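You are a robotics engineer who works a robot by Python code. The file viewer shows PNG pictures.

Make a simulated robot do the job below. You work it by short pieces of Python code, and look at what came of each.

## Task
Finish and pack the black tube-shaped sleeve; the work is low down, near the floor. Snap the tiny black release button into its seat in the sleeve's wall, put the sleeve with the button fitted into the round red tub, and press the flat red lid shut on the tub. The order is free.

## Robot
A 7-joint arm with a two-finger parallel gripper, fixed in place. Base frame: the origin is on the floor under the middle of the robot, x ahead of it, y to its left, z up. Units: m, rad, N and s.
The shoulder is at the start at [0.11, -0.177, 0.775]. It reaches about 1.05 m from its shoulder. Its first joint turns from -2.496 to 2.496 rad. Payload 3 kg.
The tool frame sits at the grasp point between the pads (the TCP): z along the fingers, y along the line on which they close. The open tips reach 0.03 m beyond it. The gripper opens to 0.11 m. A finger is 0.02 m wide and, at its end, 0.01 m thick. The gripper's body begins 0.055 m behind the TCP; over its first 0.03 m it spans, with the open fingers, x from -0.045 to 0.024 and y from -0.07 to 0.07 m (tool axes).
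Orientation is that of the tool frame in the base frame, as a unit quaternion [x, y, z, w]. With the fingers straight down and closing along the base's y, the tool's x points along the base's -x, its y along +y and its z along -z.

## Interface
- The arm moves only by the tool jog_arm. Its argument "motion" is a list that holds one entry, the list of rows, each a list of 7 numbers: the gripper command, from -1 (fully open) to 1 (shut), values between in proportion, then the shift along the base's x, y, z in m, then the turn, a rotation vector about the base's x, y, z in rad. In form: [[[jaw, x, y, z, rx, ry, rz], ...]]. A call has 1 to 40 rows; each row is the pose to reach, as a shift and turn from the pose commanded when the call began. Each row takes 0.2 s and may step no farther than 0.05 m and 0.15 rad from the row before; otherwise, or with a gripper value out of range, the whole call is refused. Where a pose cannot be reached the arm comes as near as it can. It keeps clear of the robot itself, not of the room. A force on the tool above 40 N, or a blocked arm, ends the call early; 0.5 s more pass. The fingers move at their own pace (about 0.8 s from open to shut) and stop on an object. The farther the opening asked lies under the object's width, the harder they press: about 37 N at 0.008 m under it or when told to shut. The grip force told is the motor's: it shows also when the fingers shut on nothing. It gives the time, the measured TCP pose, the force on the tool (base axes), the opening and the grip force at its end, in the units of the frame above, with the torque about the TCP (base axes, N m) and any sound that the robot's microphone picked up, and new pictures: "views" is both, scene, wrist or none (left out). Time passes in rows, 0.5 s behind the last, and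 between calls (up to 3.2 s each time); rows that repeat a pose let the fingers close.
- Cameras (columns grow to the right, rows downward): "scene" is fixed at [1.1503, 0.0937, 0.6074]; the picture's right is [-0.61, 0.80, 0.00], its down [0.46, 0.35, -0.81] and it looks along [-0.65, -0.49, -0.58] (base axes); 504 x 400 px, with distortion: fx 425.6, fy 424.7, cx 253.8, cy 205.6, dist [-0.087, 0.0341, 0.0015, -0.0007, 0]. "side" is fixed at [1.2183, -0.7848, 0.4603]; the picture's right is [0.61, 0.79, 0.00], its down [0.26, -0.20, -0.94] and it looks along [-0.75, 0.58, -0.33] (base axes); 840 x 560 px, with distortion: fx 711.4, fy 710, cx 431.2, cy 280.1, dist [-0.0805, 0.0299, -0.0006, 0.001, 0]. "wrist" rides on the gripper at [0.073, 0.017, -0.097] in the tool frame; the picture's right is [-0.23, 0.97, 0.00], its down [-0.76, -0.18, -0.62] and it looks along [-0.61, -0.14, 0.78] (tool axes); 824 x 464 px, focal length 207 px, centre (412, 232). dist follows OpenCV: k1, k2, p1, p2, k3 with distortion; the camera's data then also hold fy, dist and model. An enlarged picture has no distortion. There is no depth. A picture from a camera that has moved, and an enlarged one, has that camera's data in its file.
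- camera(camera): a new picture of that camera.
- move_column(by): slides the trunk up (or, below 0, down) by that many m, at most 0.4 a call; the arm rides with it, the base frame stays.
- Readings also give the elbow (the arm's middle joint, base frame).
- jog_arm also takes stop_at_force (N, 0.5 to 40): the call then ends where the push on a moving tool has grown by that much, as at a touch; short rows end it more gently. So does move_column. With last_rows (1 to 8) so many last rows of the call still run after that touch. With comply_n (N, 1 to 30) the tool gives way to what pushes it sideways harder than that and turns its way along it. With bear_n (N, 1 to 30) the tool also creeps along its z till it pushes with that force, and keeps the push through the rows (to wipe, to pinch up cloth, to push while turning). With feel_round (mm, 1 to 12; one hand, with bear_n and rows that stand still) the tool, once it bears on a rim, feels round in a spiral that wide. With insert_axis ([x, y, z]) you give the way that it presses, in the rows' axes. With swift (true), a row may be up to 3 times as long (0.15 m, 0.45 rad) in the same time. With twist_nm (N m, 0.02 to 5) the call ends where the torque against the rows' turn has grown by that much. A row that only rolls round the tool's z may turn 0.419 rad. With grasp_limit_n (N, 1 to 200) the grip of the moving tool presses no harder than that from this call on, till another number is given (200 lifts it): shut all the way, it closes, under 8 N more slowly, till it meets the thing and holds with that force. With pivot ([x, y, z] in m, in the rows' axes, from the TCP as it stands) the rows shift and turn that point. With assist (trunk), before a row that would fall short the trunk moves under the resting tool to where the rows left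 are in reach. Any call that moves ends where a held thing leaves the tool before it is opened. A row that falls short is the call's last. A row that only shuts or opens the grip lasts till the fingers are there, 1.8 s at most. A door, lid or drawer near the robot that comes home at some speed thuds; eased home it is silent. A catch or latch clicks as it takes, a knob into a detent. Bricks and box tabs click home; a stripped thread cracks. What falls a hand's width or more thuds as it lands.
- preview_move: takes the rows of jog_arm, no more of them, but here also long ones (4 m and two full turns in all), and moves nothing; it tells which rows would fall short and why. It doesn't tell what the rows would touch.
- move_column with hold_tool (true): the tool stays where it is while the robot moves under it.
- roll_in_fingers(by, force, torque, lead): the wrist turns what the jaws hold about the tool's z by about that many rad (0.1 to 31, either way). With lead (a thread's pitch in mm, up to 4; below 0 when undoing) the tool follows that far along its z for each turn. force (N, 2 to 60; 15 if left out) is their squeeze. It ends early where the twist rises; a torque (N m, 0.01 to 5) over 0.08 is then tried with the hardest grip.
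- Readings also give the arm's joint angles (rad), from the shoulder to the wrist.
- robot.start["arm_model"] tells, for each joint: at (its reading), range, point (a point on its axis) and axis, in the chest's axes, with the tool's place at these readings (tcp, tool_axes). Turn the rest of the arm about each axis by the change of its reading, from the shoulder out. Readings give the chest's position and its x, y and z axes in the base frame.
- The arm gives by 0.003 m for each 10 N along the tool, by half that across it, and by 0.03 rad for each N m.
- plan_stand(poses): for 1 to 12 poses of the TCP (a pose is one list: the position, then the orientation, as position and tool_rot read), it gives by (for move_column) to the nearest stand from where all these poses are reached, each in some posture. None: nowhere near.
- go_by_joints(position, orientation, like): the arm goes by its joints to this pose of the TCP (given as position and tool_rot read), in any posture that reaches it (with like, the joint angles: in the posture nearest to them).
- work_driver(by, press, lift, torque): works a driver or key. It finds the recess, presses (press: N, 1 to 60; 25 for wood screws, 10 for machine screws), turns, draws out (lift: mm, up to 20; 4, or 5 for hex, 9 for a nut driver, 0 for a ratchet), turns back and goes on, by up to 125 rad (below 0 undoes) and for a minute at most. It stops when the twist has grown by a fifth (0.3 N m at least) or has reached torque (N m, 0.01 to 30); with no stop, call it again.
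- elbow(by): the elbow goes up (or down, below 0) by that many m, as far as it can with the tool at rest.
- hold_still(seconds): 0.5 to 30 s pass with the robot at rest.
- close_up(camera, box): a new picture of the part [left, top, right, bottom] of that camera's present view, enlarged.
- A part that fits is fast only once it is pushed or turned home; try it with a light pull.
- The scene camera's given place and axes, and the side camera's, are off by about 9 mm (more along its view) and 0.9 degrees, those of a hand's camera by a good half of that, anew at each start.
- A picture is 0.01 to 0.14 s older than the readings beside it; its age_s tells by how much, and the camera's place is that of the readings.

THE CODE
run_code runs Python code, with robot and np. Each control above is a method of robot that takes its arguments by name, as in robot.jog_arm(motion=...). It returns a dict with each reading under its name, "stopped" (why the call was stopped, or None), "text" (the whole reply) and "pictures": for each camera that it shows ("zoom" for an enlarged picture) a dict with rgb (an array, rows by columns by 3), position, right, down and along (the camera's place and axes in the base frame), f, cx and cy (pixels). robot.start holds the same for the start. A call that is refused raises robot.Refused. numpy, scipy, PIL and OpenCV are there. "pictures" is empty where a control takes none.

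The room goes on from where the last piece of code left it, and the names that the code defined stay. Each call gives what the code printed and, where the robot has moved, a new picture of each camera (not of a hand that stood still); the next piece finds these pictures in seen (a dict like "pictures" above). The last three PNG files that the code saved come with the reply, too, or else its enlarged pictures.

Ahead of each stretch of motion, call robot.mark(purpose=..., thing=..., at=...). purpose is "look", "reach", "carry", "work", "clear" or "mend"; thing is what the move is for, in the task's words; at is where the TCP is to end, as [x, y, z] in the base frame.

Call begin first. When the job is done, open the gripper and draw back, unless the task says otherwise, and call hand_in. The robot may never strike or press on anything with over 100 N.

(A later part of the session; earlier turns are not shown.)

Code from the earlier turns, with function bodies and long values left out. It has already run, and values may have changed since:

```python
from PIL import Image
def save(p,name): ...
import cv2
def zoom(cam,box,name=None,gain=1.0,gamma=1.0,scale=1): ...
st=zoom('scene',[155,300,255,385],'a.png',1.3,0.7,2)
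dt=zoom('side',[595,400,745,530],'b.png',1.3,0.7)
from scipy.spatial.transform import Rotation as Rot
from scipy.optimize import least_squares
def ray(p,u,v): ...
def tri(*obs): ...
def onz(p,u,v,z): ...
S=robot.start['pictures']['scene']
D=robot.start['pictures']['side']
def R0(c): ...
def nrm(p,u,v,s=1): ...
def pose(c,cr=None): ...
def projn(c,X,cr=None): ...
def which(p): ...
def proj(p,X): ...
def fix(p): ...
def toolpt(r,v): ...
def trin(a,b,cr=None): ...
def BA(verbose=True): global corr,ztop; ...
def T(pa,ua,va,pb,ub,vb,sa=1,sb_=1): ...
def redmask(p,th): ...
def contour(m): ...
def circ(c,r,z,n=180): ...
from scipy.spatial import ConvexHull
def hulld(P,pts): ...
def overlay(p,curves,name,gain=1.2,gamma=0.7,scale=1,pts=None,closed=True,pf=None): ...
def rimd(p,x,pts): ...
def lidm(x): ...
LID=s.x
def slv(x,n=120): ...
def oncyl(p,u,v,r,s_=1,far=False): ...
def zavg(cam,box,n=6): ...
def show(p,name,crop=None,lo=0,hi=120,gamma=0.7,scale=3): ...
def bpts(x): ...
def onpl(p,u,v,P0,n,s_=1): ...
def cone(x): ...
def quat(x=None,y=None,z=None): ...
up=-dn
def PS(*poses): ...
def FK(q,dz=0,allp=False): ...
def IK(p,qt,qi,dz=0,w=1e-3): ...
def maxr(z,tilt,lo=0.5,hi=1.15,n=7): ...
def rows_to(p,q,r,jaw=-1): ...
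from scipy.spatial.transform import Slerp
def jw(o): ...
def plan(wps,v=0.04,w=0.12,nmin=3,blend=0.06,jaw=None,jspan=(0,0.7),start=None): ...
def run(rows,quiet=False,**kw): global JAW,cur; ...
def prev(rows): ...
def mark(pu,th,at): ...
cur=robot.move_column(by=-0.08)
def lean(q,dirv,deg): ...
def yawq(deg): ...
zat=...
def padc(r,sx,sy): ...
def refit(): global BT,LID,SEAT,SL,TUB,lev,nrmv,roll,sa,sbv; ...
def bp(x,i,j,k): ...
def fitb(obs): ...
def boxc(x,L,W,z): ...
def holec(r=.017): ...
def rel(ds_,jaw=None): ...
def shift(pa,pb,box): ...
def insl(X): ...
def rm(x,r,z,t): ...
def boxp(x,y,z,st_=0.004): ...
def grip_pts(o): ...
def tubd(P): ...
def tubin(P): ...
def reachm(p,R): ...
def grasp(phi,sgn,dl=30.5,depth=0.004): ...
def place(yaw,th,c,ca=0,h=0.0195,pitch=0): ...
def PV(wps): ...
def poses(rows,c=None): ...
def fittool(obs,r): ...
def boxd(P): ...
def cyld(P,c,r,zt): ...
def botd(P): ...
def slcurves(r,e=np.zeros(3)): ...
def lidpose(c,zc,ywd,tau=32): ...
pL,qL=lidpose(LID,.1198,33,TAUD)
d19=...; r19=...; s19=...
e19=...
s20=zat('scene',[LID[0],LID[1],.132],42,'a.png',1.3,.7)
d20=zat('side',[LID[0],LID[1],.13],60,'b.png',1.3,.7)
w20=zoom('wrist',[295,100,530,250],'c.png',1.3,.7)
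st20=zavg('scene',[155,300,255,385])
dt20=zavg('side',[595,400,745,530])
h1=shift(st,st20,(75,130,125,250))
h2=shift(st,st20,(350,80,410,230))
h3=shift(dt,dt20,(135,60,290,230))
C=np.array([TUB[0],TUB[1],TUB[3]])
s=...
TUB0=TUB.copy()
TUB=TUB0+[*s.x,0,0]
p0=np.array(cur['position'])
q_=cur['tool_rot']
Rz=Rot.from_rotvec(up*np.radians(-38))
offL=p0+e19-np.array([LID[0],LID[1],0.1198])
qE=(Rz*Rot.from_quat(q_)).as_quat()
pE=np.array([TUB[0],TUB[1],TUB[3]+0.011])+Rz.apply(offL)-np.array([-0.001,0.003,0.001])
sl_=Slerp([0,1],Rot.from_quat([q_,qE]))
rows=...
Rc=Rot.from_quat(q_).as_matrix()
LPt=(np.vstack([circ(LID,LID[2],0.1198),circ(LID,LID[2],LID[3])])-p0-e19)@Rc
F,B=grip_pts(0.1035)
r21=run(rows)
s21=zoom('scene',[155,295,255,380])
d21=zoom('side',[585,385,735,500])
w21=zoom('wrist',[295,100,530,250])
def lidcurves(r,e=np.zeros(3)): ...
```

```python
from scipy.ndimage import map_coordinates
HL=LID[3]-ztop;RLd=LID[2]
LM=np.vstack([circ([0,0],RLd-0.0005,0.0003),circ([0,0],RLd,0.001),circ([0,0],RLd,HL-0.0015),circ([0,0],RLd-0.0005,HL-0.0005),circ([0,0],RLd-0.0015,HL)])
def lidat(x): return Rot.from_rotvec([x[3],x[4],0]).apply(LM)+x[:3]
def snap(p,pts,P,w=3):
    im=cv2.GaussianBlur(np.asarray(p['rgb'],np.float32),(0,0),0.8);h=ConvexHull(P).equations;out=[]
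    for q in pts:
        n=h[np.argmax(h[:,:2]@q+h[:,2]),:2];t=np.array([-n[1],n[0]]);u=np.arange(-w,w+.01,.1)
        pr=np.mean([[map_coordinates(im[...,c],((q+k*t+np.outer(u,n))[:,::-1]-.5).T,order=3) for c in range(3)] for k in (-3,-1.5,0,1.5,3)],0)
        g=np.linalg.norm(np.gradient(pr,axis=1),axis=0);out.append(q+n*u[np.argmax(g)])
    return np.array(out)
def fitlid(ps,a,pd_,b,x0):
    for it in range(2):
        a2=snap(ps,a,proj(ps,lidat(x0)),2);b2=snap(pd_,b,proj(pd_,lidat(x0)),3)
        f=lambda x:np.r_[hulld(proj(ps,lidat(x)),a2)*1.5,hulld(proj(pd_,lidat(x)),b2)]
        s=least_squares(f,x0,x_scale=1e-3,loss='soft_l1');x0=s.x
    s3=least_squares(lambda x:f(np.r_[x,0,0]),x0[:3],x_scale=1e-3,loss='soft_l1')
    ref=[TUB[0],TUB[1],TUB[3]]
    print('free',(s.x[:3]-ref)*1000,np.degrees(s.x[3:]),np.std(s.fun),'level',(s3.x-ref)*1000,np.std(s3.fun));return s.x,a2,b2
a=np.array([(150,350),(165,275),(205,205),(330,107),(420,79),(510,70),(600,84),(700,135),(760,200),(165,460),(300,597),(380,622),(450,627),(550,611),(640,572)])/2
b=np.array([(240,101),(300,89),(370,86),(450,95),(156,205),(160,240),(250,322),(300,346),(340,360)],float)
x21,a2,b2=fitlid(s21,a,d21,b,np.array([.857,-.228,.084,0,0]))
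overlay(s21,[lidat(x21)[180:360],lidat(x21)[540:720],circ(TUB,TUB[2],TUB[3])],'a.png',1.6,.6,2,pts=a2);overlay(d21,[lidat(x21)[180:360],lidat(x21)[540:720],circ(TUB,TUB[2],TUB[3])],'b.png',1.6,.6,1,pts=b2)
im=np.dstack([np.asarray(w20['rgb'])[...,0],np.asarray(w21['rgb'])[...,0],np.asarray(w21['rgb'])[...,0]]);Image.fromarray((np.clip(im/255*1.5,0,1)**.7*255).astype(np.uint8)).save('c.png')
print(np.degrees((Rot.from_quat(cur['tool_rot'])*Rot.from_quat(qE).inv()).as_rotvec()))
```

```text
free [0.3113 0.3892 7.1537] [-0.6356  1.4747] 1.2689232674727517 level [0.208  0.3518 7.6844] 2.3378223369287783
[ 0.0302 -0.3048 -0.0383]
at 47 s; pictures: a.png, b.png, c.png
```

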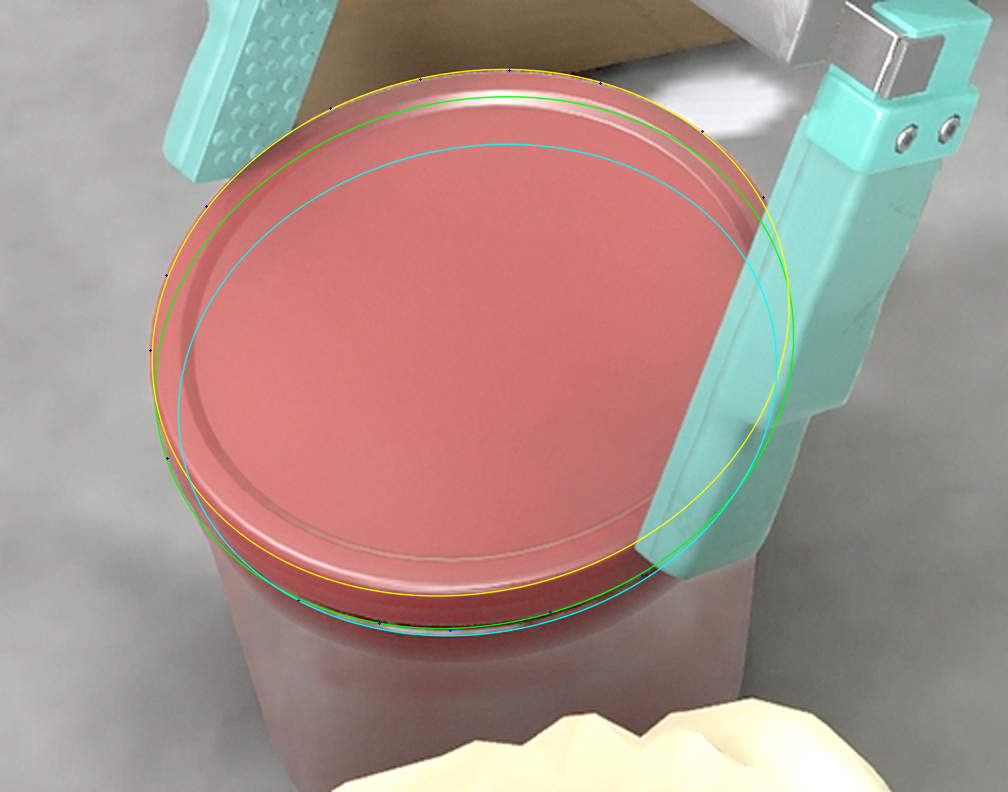

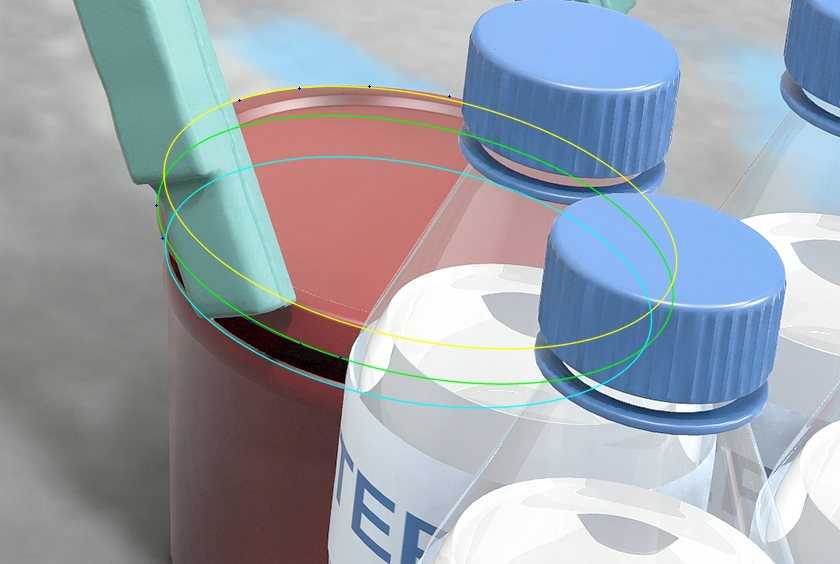

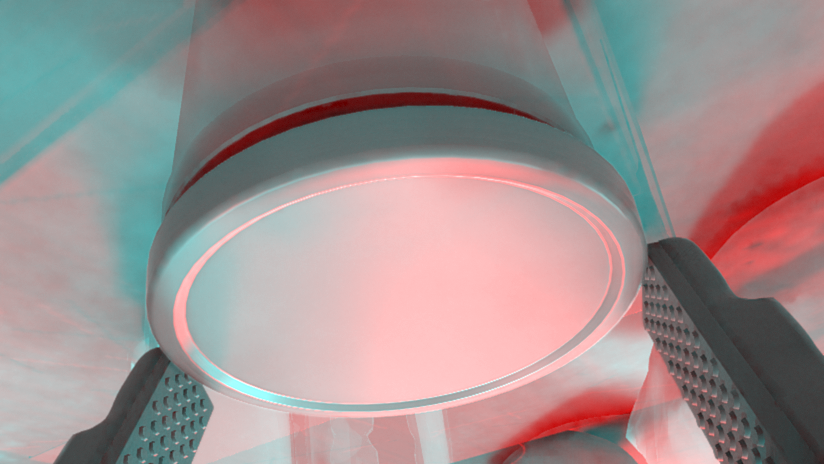

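```python
zs=np.array([2,4.5,7,9,10.5,12,13.5,15])/1000
mark('carry','flat red lid',np.array(cur['position'])-up*0.011)
r22=run(rel([-up*z for z in zs]),stop_at_force=5)
s22=zoom('scene',[155,295,255,380]);d22=zoom('side',[585,385,735,500]);w22=zoom('wrist',[295,100,530,250],'c.png',1.6,.6)
dz=cur['position'][2]-r21['position'][2];print(dz)
xx=np.array([TUB[0],TUB[1],TUB[3]+.0075+dz,0,0])
overlay(s22,[lidat(xx)[180:360],lidat(xx)[540:720]],'a.png',1.6,.6,2);overlay(d22,[lidat(xx)[180:360],lidat(xx)[540:720]],'b.png',1.6,.6,1)
```

```text
t: 48.4
position: [0.8491, -0.23, 0.1041]
tool_rot: [0.04, 0.963, -0.008, 0.268]
wrist_force: [-0.8, 0.2, 4.7]
wrist_torque: [0.0, 0.14, 0.01]
opening: 0.1033
gripper_force: 21.0
joint angles: [-0.449, 0.374, 0.332, 0.04, 0.379, -0.279, -0.185]
elbow: [0.525, -0.1794, 0.3684]
joints allow a turn about the tool's z of: [3.316, -2.967]
trunk travel left (down, up): [-0.002, 0.888]
chest position: [0.0013, -0.0009, 0.611]
chest axes: [[1.0, 0.0, -0.0019], [0.0, 1.0, 0.0012], [0.0019, -0.0012, 1.0]]
-0.012200000000000003
at 48 s; pictures: scene, wrist, side, c.png, a.png, b.png
```

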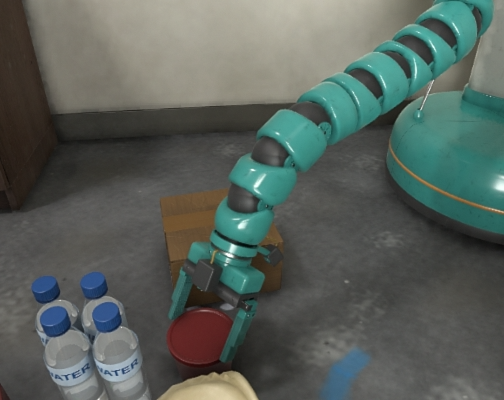

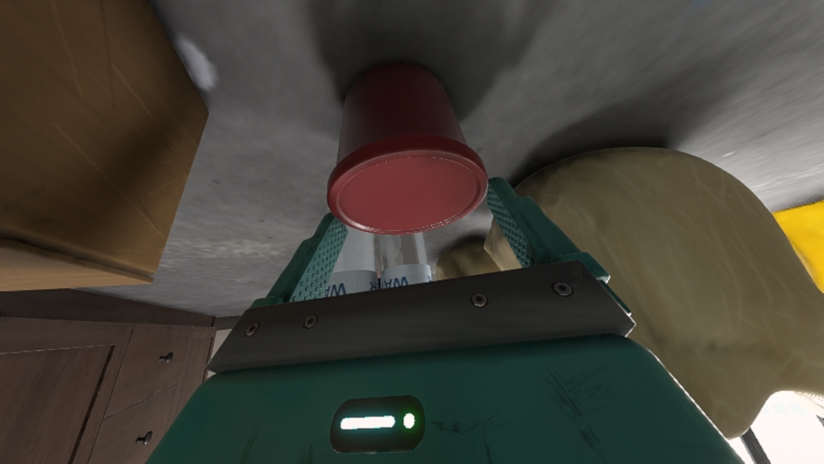

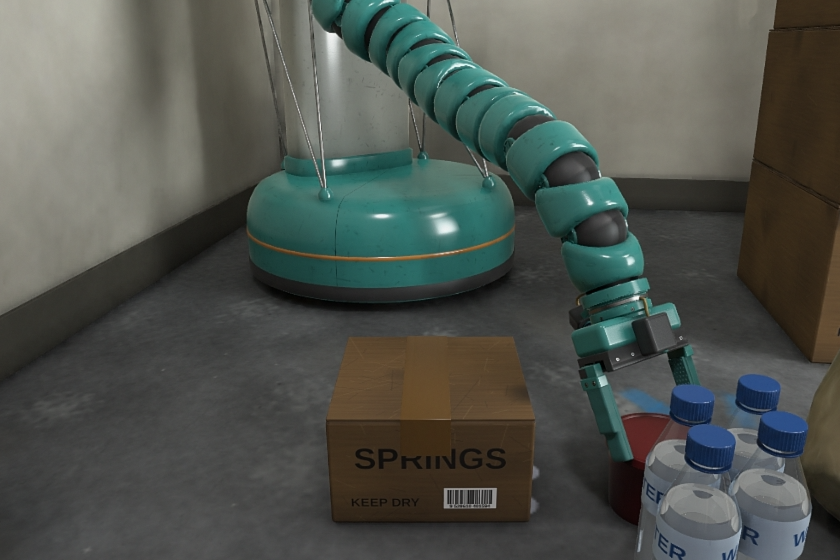

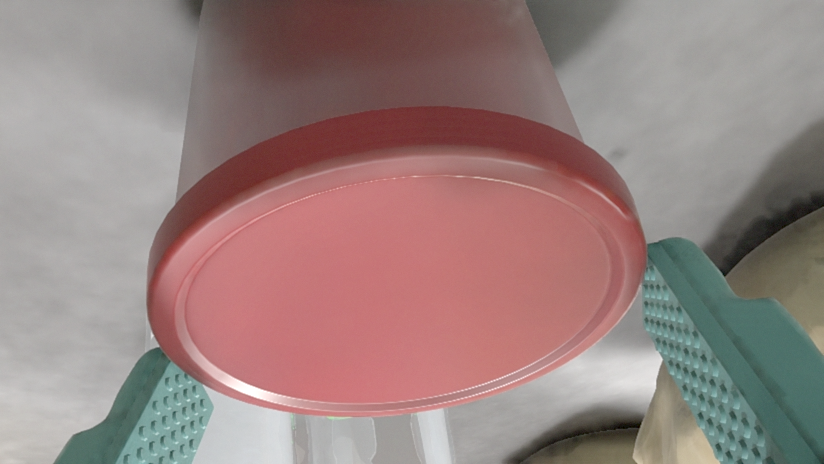

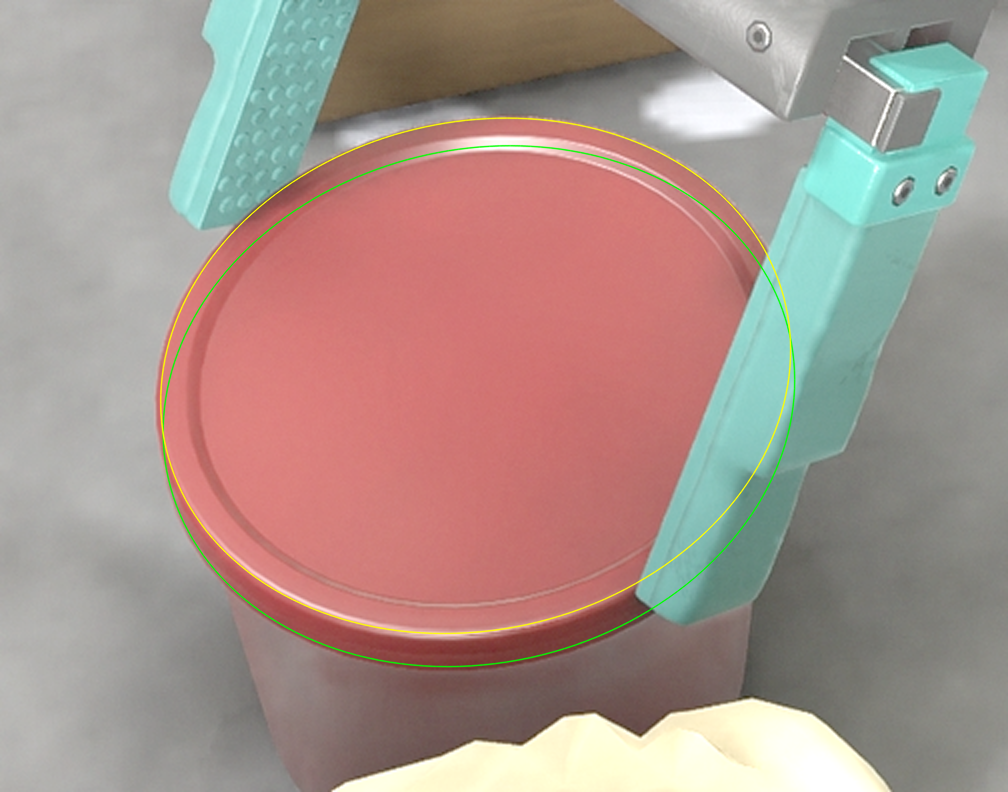

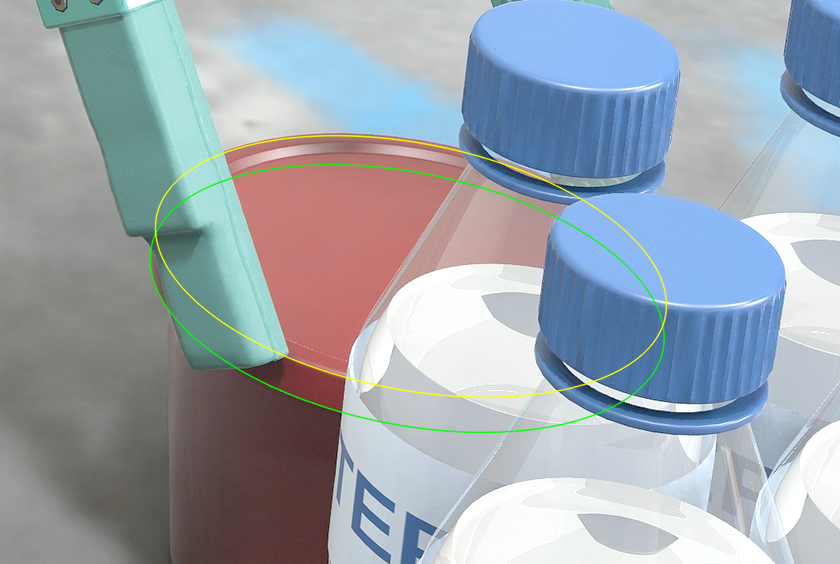

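```python
zs=np.arange(1,8)*0.0013
mark('work','flat red lid',np.array(cur['position'])-up*0.003)
r23=run(rel([-up*z for z in zs]),stop_at_force=24)
s23=zoom('scene',[155,295,255,380]);d23=zoom('side',[585,385,735,500]);w23=zoom('wrist',[295,100,530,250],'c.png',1.6,.6)
overlay(s23,[lidat(xx)[180:360],lidat(xx)[540:720]],'a.png',1.6,.6,2);overlay(d23,[lidat(xx)[180:360],lidat(xx)[540:720]],'b.png',1.6,.6,1)
```

```text
t: 50.1
position: [0.8503, -0.2317, 0.1026]
tool_rot: [0.04, 0.961, -0.008, 0.273]
wrist_force: [-7.5, 1.3, 19.9]
wrist_torque: [0.0, 0.05, -0.01]
opening: 0.1035
gripper_force: 21.9
joint angles: [-0.436, 0.375, 0.323, 0.037, 0.375, -0.272, -0.19]
elbow: [0.5264, -0.1816, 0.3703]
joints allow a turn about the tool's z of: [3.316, -2.967]
trunk travel left (down, up): [-0.002, 0.888]
chest position: [0.0005, 0.0003, 0.611]
chest axes: [[1.0, 0.0, -0.0002], [0.0, 1.0, 0.0008], [0.0002, -0.0008, 1.0]]
heard: snap
at 50 s; pictures: scene, wrist, side, c.png, a.png, b.png
```

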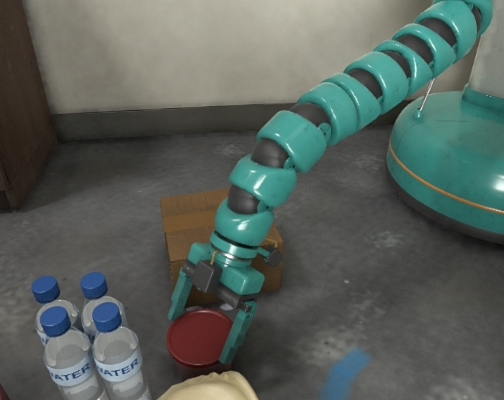

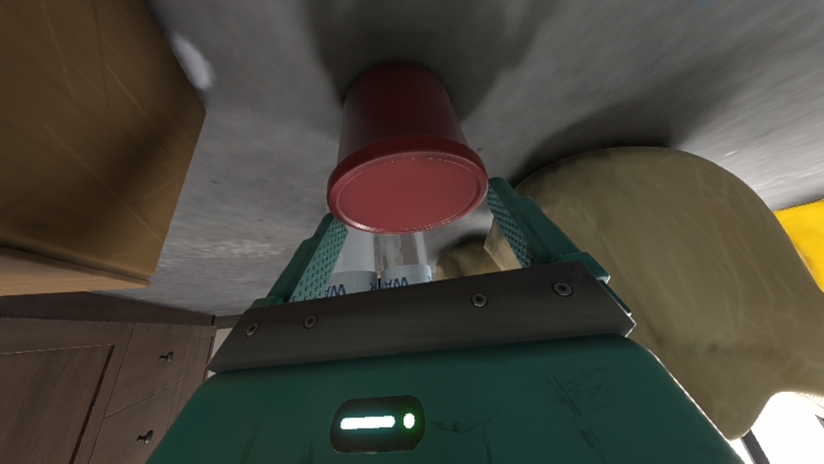

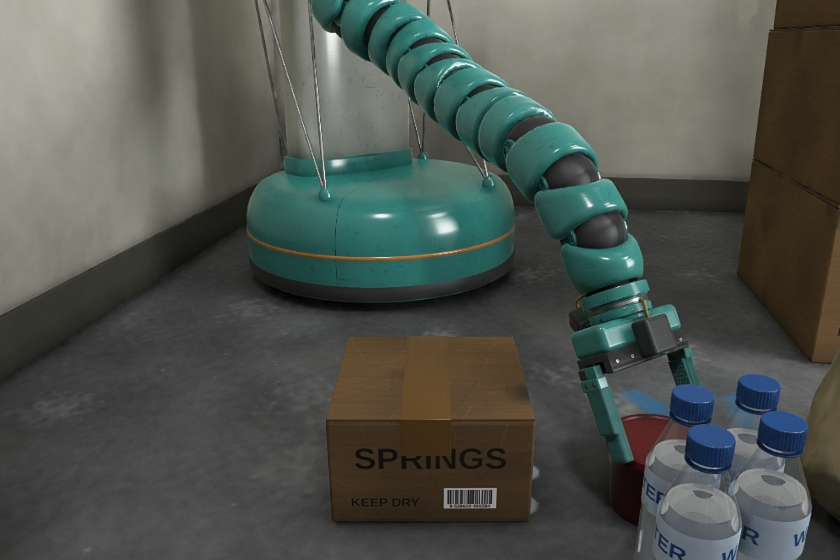

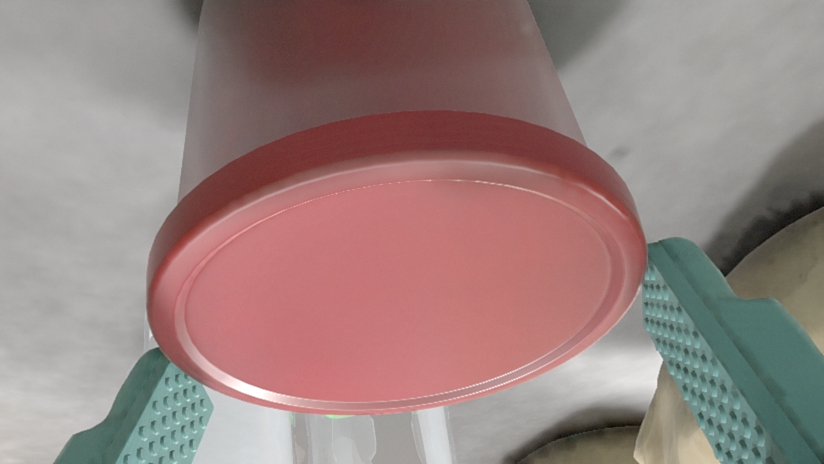

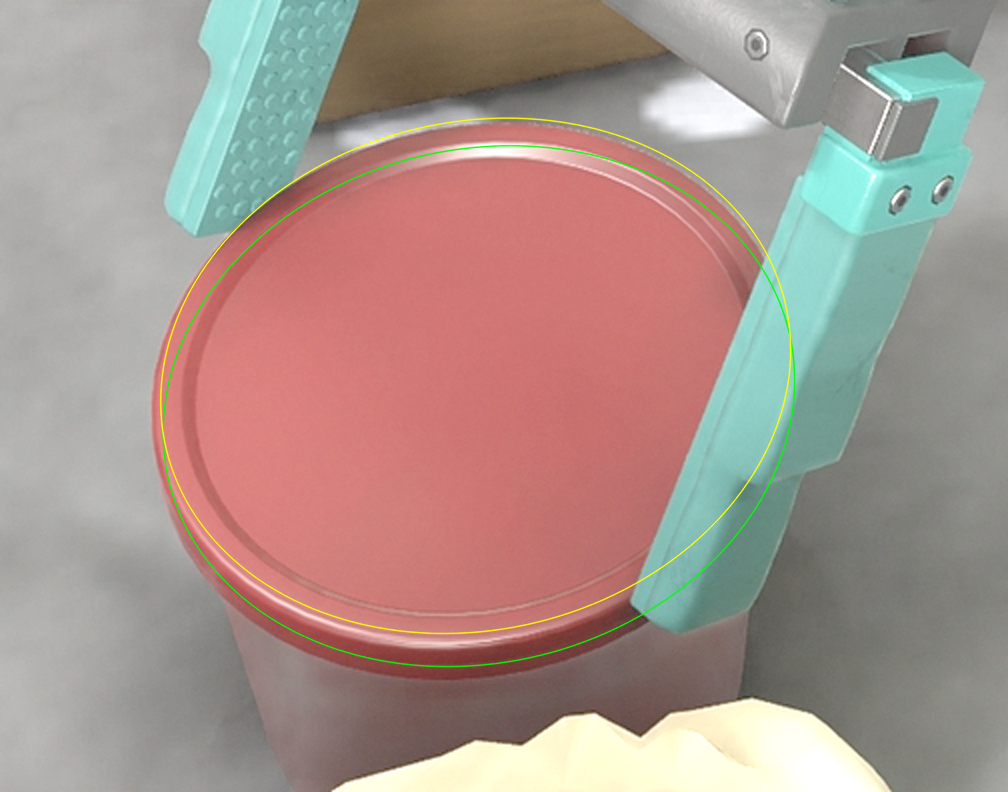

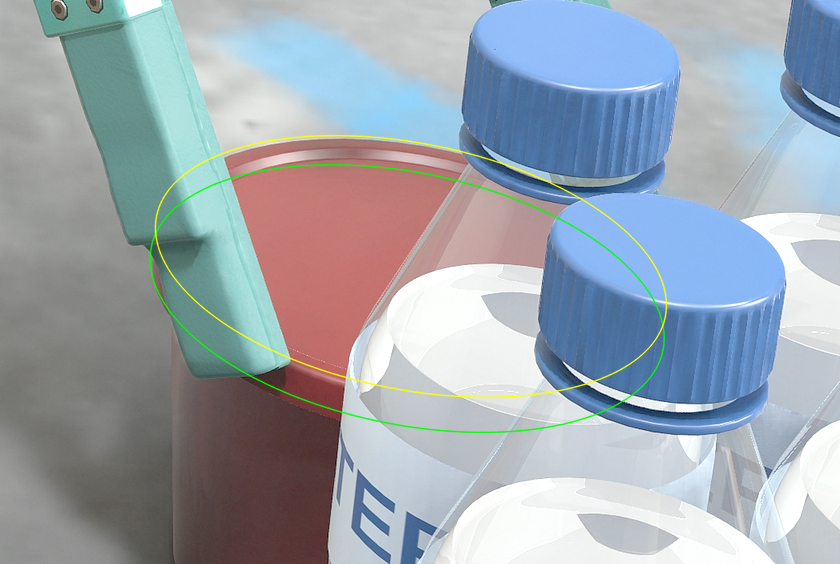

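```python
tb23=zoom('side',[595,440,700,530],'a.png',1.8,.55)
zs=np.array([3,6.5,9.5,11.5,13,14.2])/1000
mark('work','flat red lid',np.array(cur['position'])+up*0.004)
r24=run(rel([up*z for z in zs]))
tb24=zoom('side',[595,440,700,530],'b.png',1.8,.55);w24=zoom('wrist',[270,40,560,250],'c.png',1.6,.6)
```

```text
t: 51.5
position: [0.8491, -0.2298, 0.109]
tool_rot: [0.039, 0.963, -0.009, 0.268]
wrist_force: [0.9, -0.3, -0.3]
wrist_torque: [0.03, 0.01, 0.0]
opening: 0.1037
gripper_force: 21.3
joint angles: [-0.459, 0.368, 0.34, 0.047, 0.387, -0.286, -0.178]
elbow: [0.5217, -0.1798, 0.3709]
joints allow a turn about the tool's z of: [3.316, -2.967]
trunk travel left (down, up): [-0.002, 0.888]
chest position: [0.002, -0.0005, 0.6102]
chest axes: [[1.0, 0.0, -0.0023], [0.0, 1.0, 0.0013], [0.0023, -0.0013, 1.0]]
at 51 s; pictures: scene, wrist, side, a.png, b.png, c.png
```

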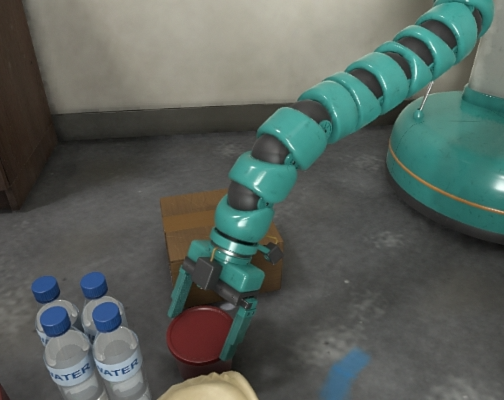

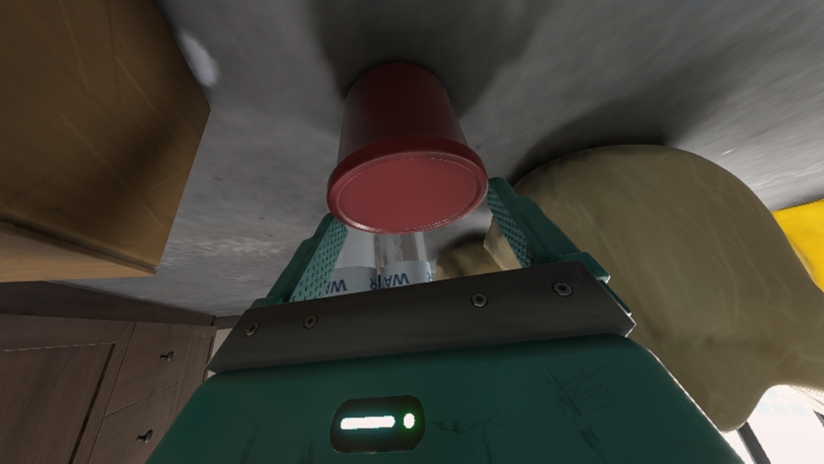

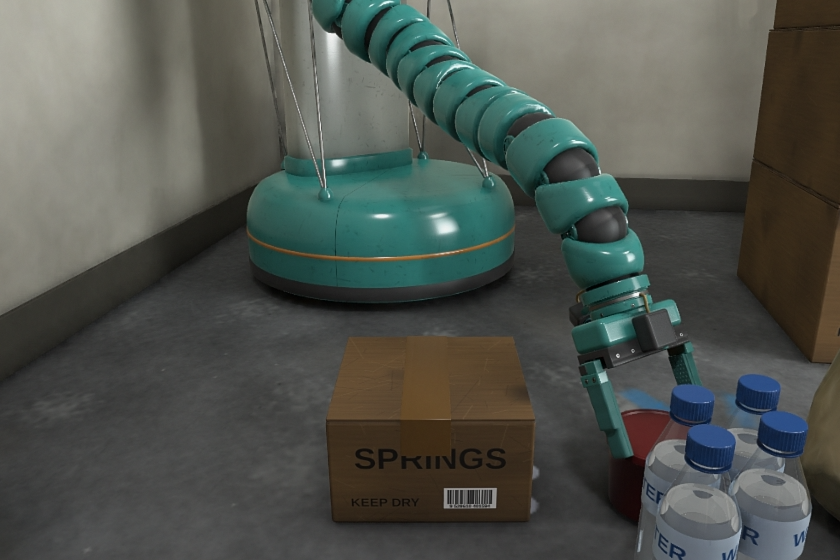

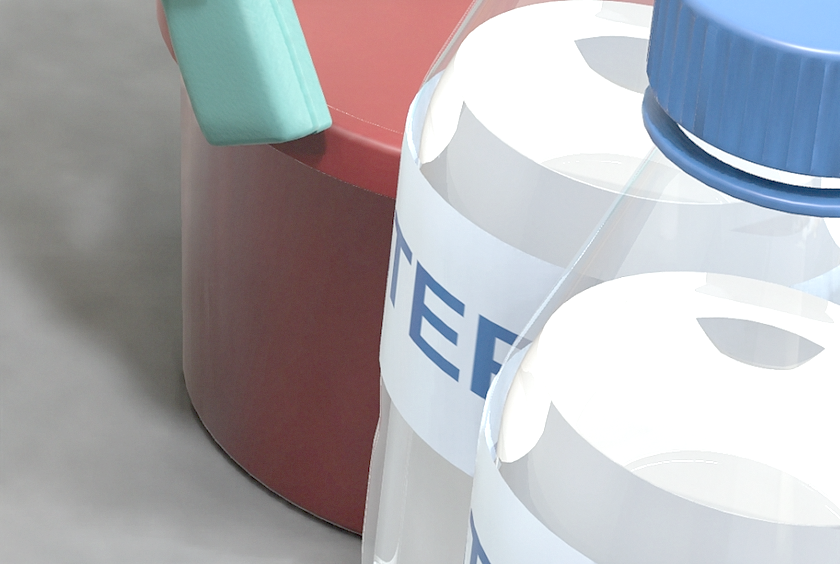

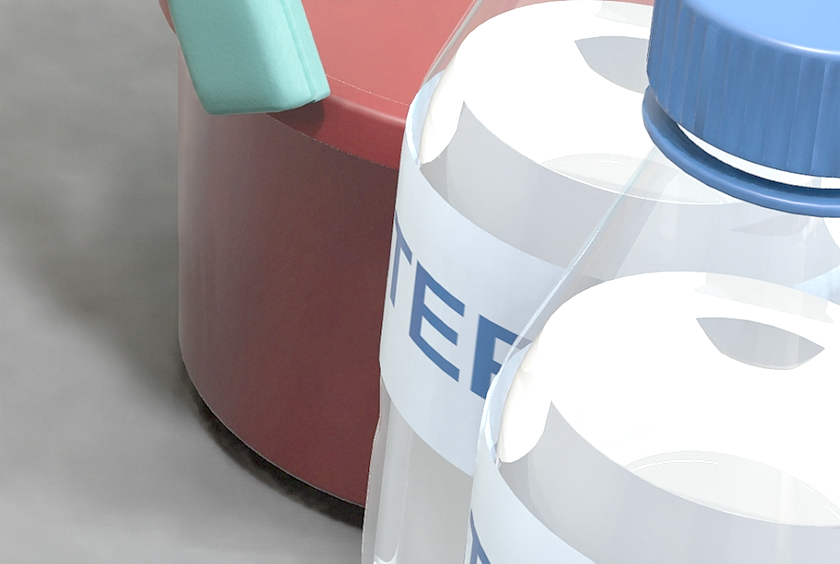

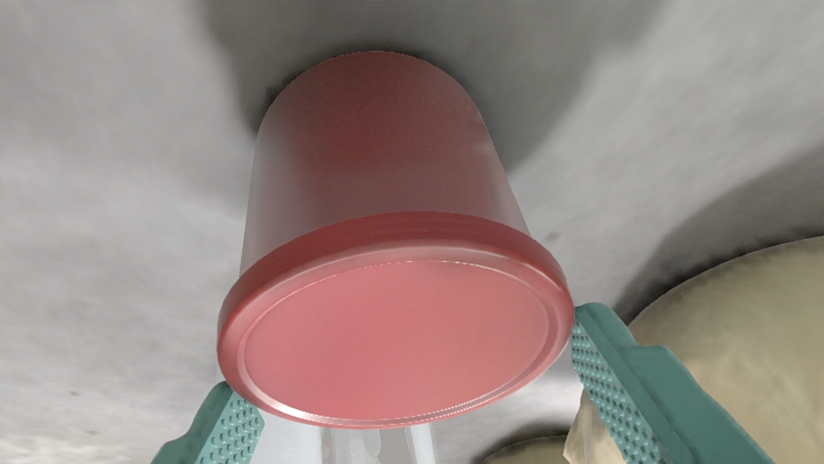

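```python
mark('carry','round red tub',np.array(cur['position'])-up*0.006)
r25=run(rel([-up*z/1000 for z in (2,4,5.5,6.3)]),stop_at_force=5)
p0=np.array(cur['position']);q_=cur['tool_rot'];pF=p0+[-0.07,0.005,0.13]
mark('clear','flat red lid',pF)
JAW=-1.0
rows=[[-1.,0,0,0,0,0,0]]+plan([(p0+[-0.008,0.0007,0.03],q_),(pF,q_)],v=0.025)
pv=prev(rows);print(pv)
if pv.startswith('every'):
    r26=run(rows)
    s26=zoom('scene',[155,295,255,380]);d26=zoom('side',[585,400,745,530]);w26=zoom('wrist',[300,110,500,260],'c.png',1.6,.6)
    xx=np.array([TUB[0],TUB[1],TUB[3]-.0058,0,0])
    overlay(s26,[lidat(xx)[180:360],lidat(xx)[540:720]],'a.png',1.6,.6,2);overlay(d26,[lidat(xx)[180:360],lidat(xx)[540:720]],'b.png',1.6,.6,1)
```

```text
t: 52.4
position: [0.8494, -0.231, 0.1031]
tool_rot: [0.039, 0.962, -0.009, 0.269]
wrist_force: [-0.5, 0.0, 2.0]
wrist_torque: [0.01, -0.06, -0.01]
opening: 0.1037
gripper_force: 20.9
joint angles: [-0.45, 0.37, 0.332, 0.044, 0.382, -0.279, -0.182]
elbow: [0.5271, -0.1763, 0.3699]
joints allow a turn about the tool's z of: [3.316, -2.967]
trunk travel left (down, up): [-0.002, 0.888]
chest position: [0.0019, -0.0005, 0.6103]
chest axes: [[1.0, 0.0, -0.0021], [0.0, 1.0, 0.0013], [0.0021, -0.0013, 1.0]]
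every row is in reach
t: 55.0
position: [0.7794, -0.2254, 0.2314]
tool_rot: [0.039, 0.962, -0.007, 0.27]
wrist_force: [-0.1, -0.3, 0.5]
wrist_torque: [0.02, 0.01, 0.01]
opening: 0.1101
gripper_force: 0.1
joint angles: [-0.461, 0.215, 0.524, 0.328, 0.763, -0.513, 0.253]
elbow: [0.4494, -0.2531, 0.3755]
joints allow a turn about the tool's z of: [2.793, -3.142]
trunk travel left (down, up): [-0.002, 0.888]
chest position: [0.0017, -0.0003, 0.6111]
chest axes: [[1.0, 0.0, -0.0019], [0.0, 1.0, 0.0015], [0.0019, -0.0015, 1.0]]
at 55 s; pictures: scene, wrist, side, c.png, a.png, b.png
```

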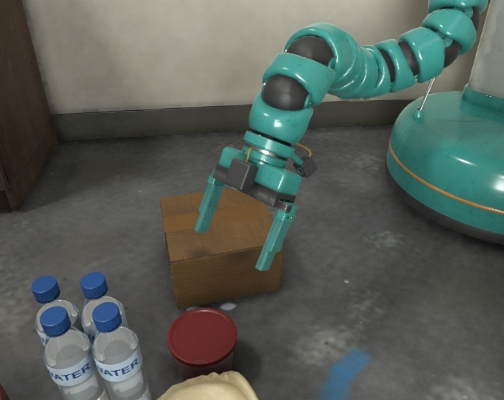

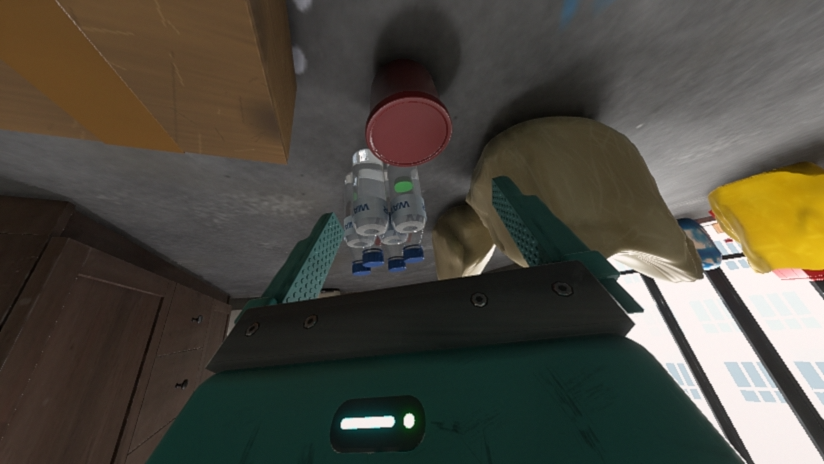

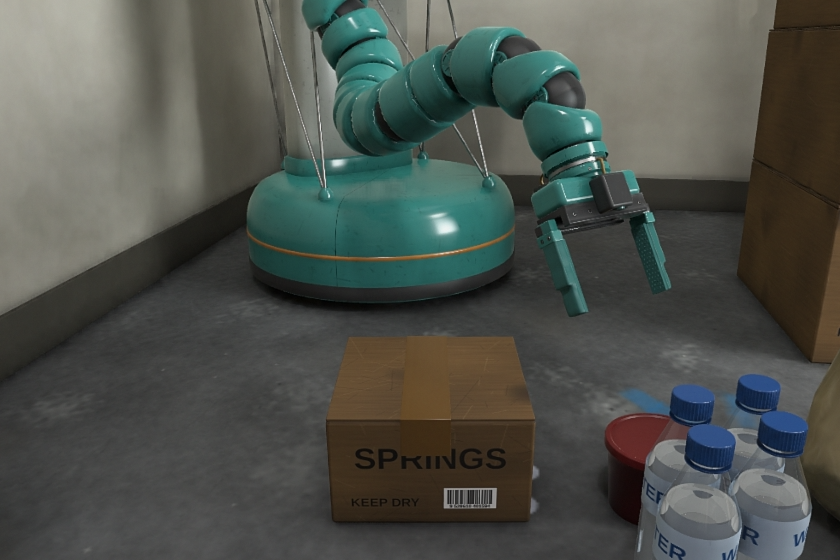

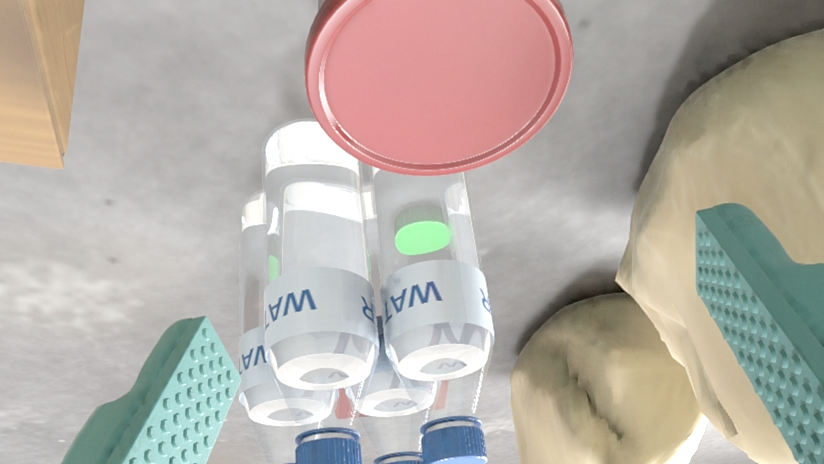

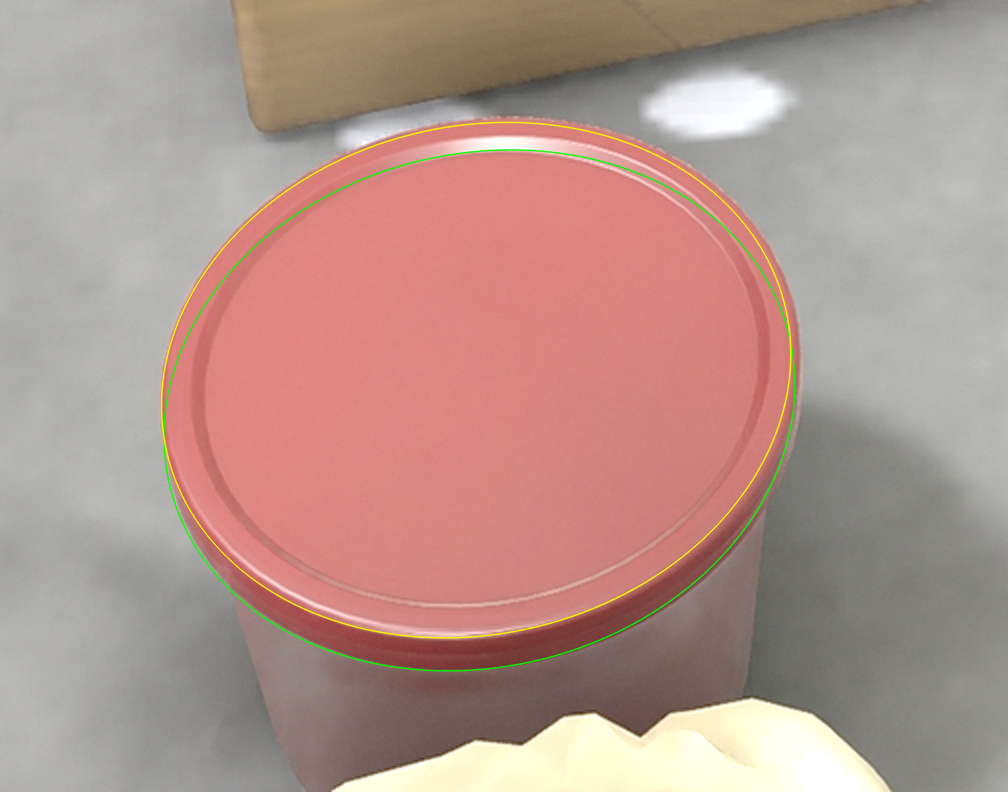

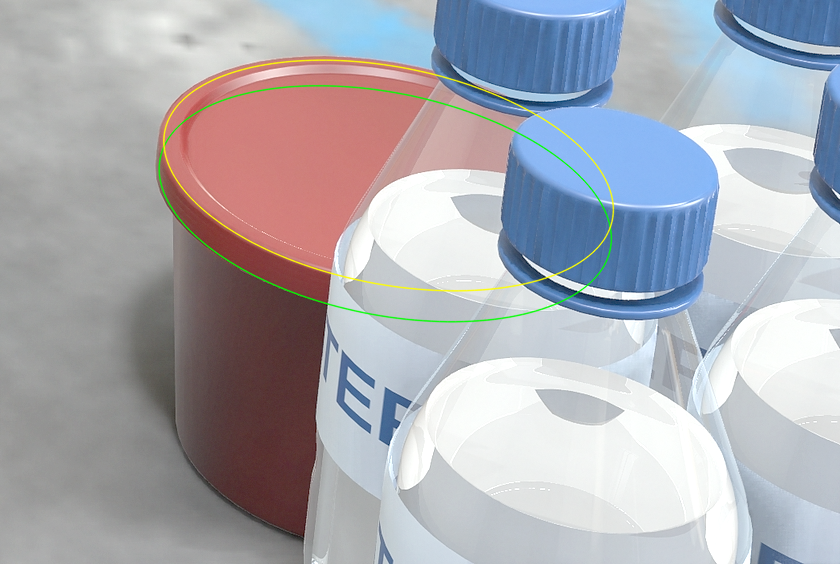

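```python
a=np.array([(162,400),(178,320),(235,232),(330,158),(420,126),(510,115),(600,128),(700,181),(765,255),(801,360),(785,475),(720,570),(620,640),(450,673),(330,650),(240,598),(180,510)])/2
b=np.array([(200,80),(260,61),(330,57),(420,72),(165,115),(157,170),(220,258),(280,285),(318,296)],float)
xf,a2,b2=fitlid(s26,a,d26,b,xx)
for c,P in (('scene',S),('side',D)):
    N=robot.camera(camera=c)['pictures'][c]
    bx={'scene':[(30,270,130,370),(165,245,250,305)],'side':[(660,375,810,530),(330,420,535,525)]}[c]
    print(c,[shift(P,N,b_) for b_ in bx])
```

```text
free [-0.9396 -0.2283 -6.1574] [-1.0483  0.8434] 1.4563514418319006 level [-0.6474 -0.1227 -5.431 ] 2.098183619274364
scene [(array([ 0.0625, -0.0625]), 0.999), (array([-0.0625,  0.1875]), 0.812)]
side [(array([-0.0625, -0.0625]), 0.995), (array([0.0625, 0.0625]), 0.994)]
at 55 s; pictures: none, as the robot has not moved
```

Request:
hand_in()

```text
Handed in.
```

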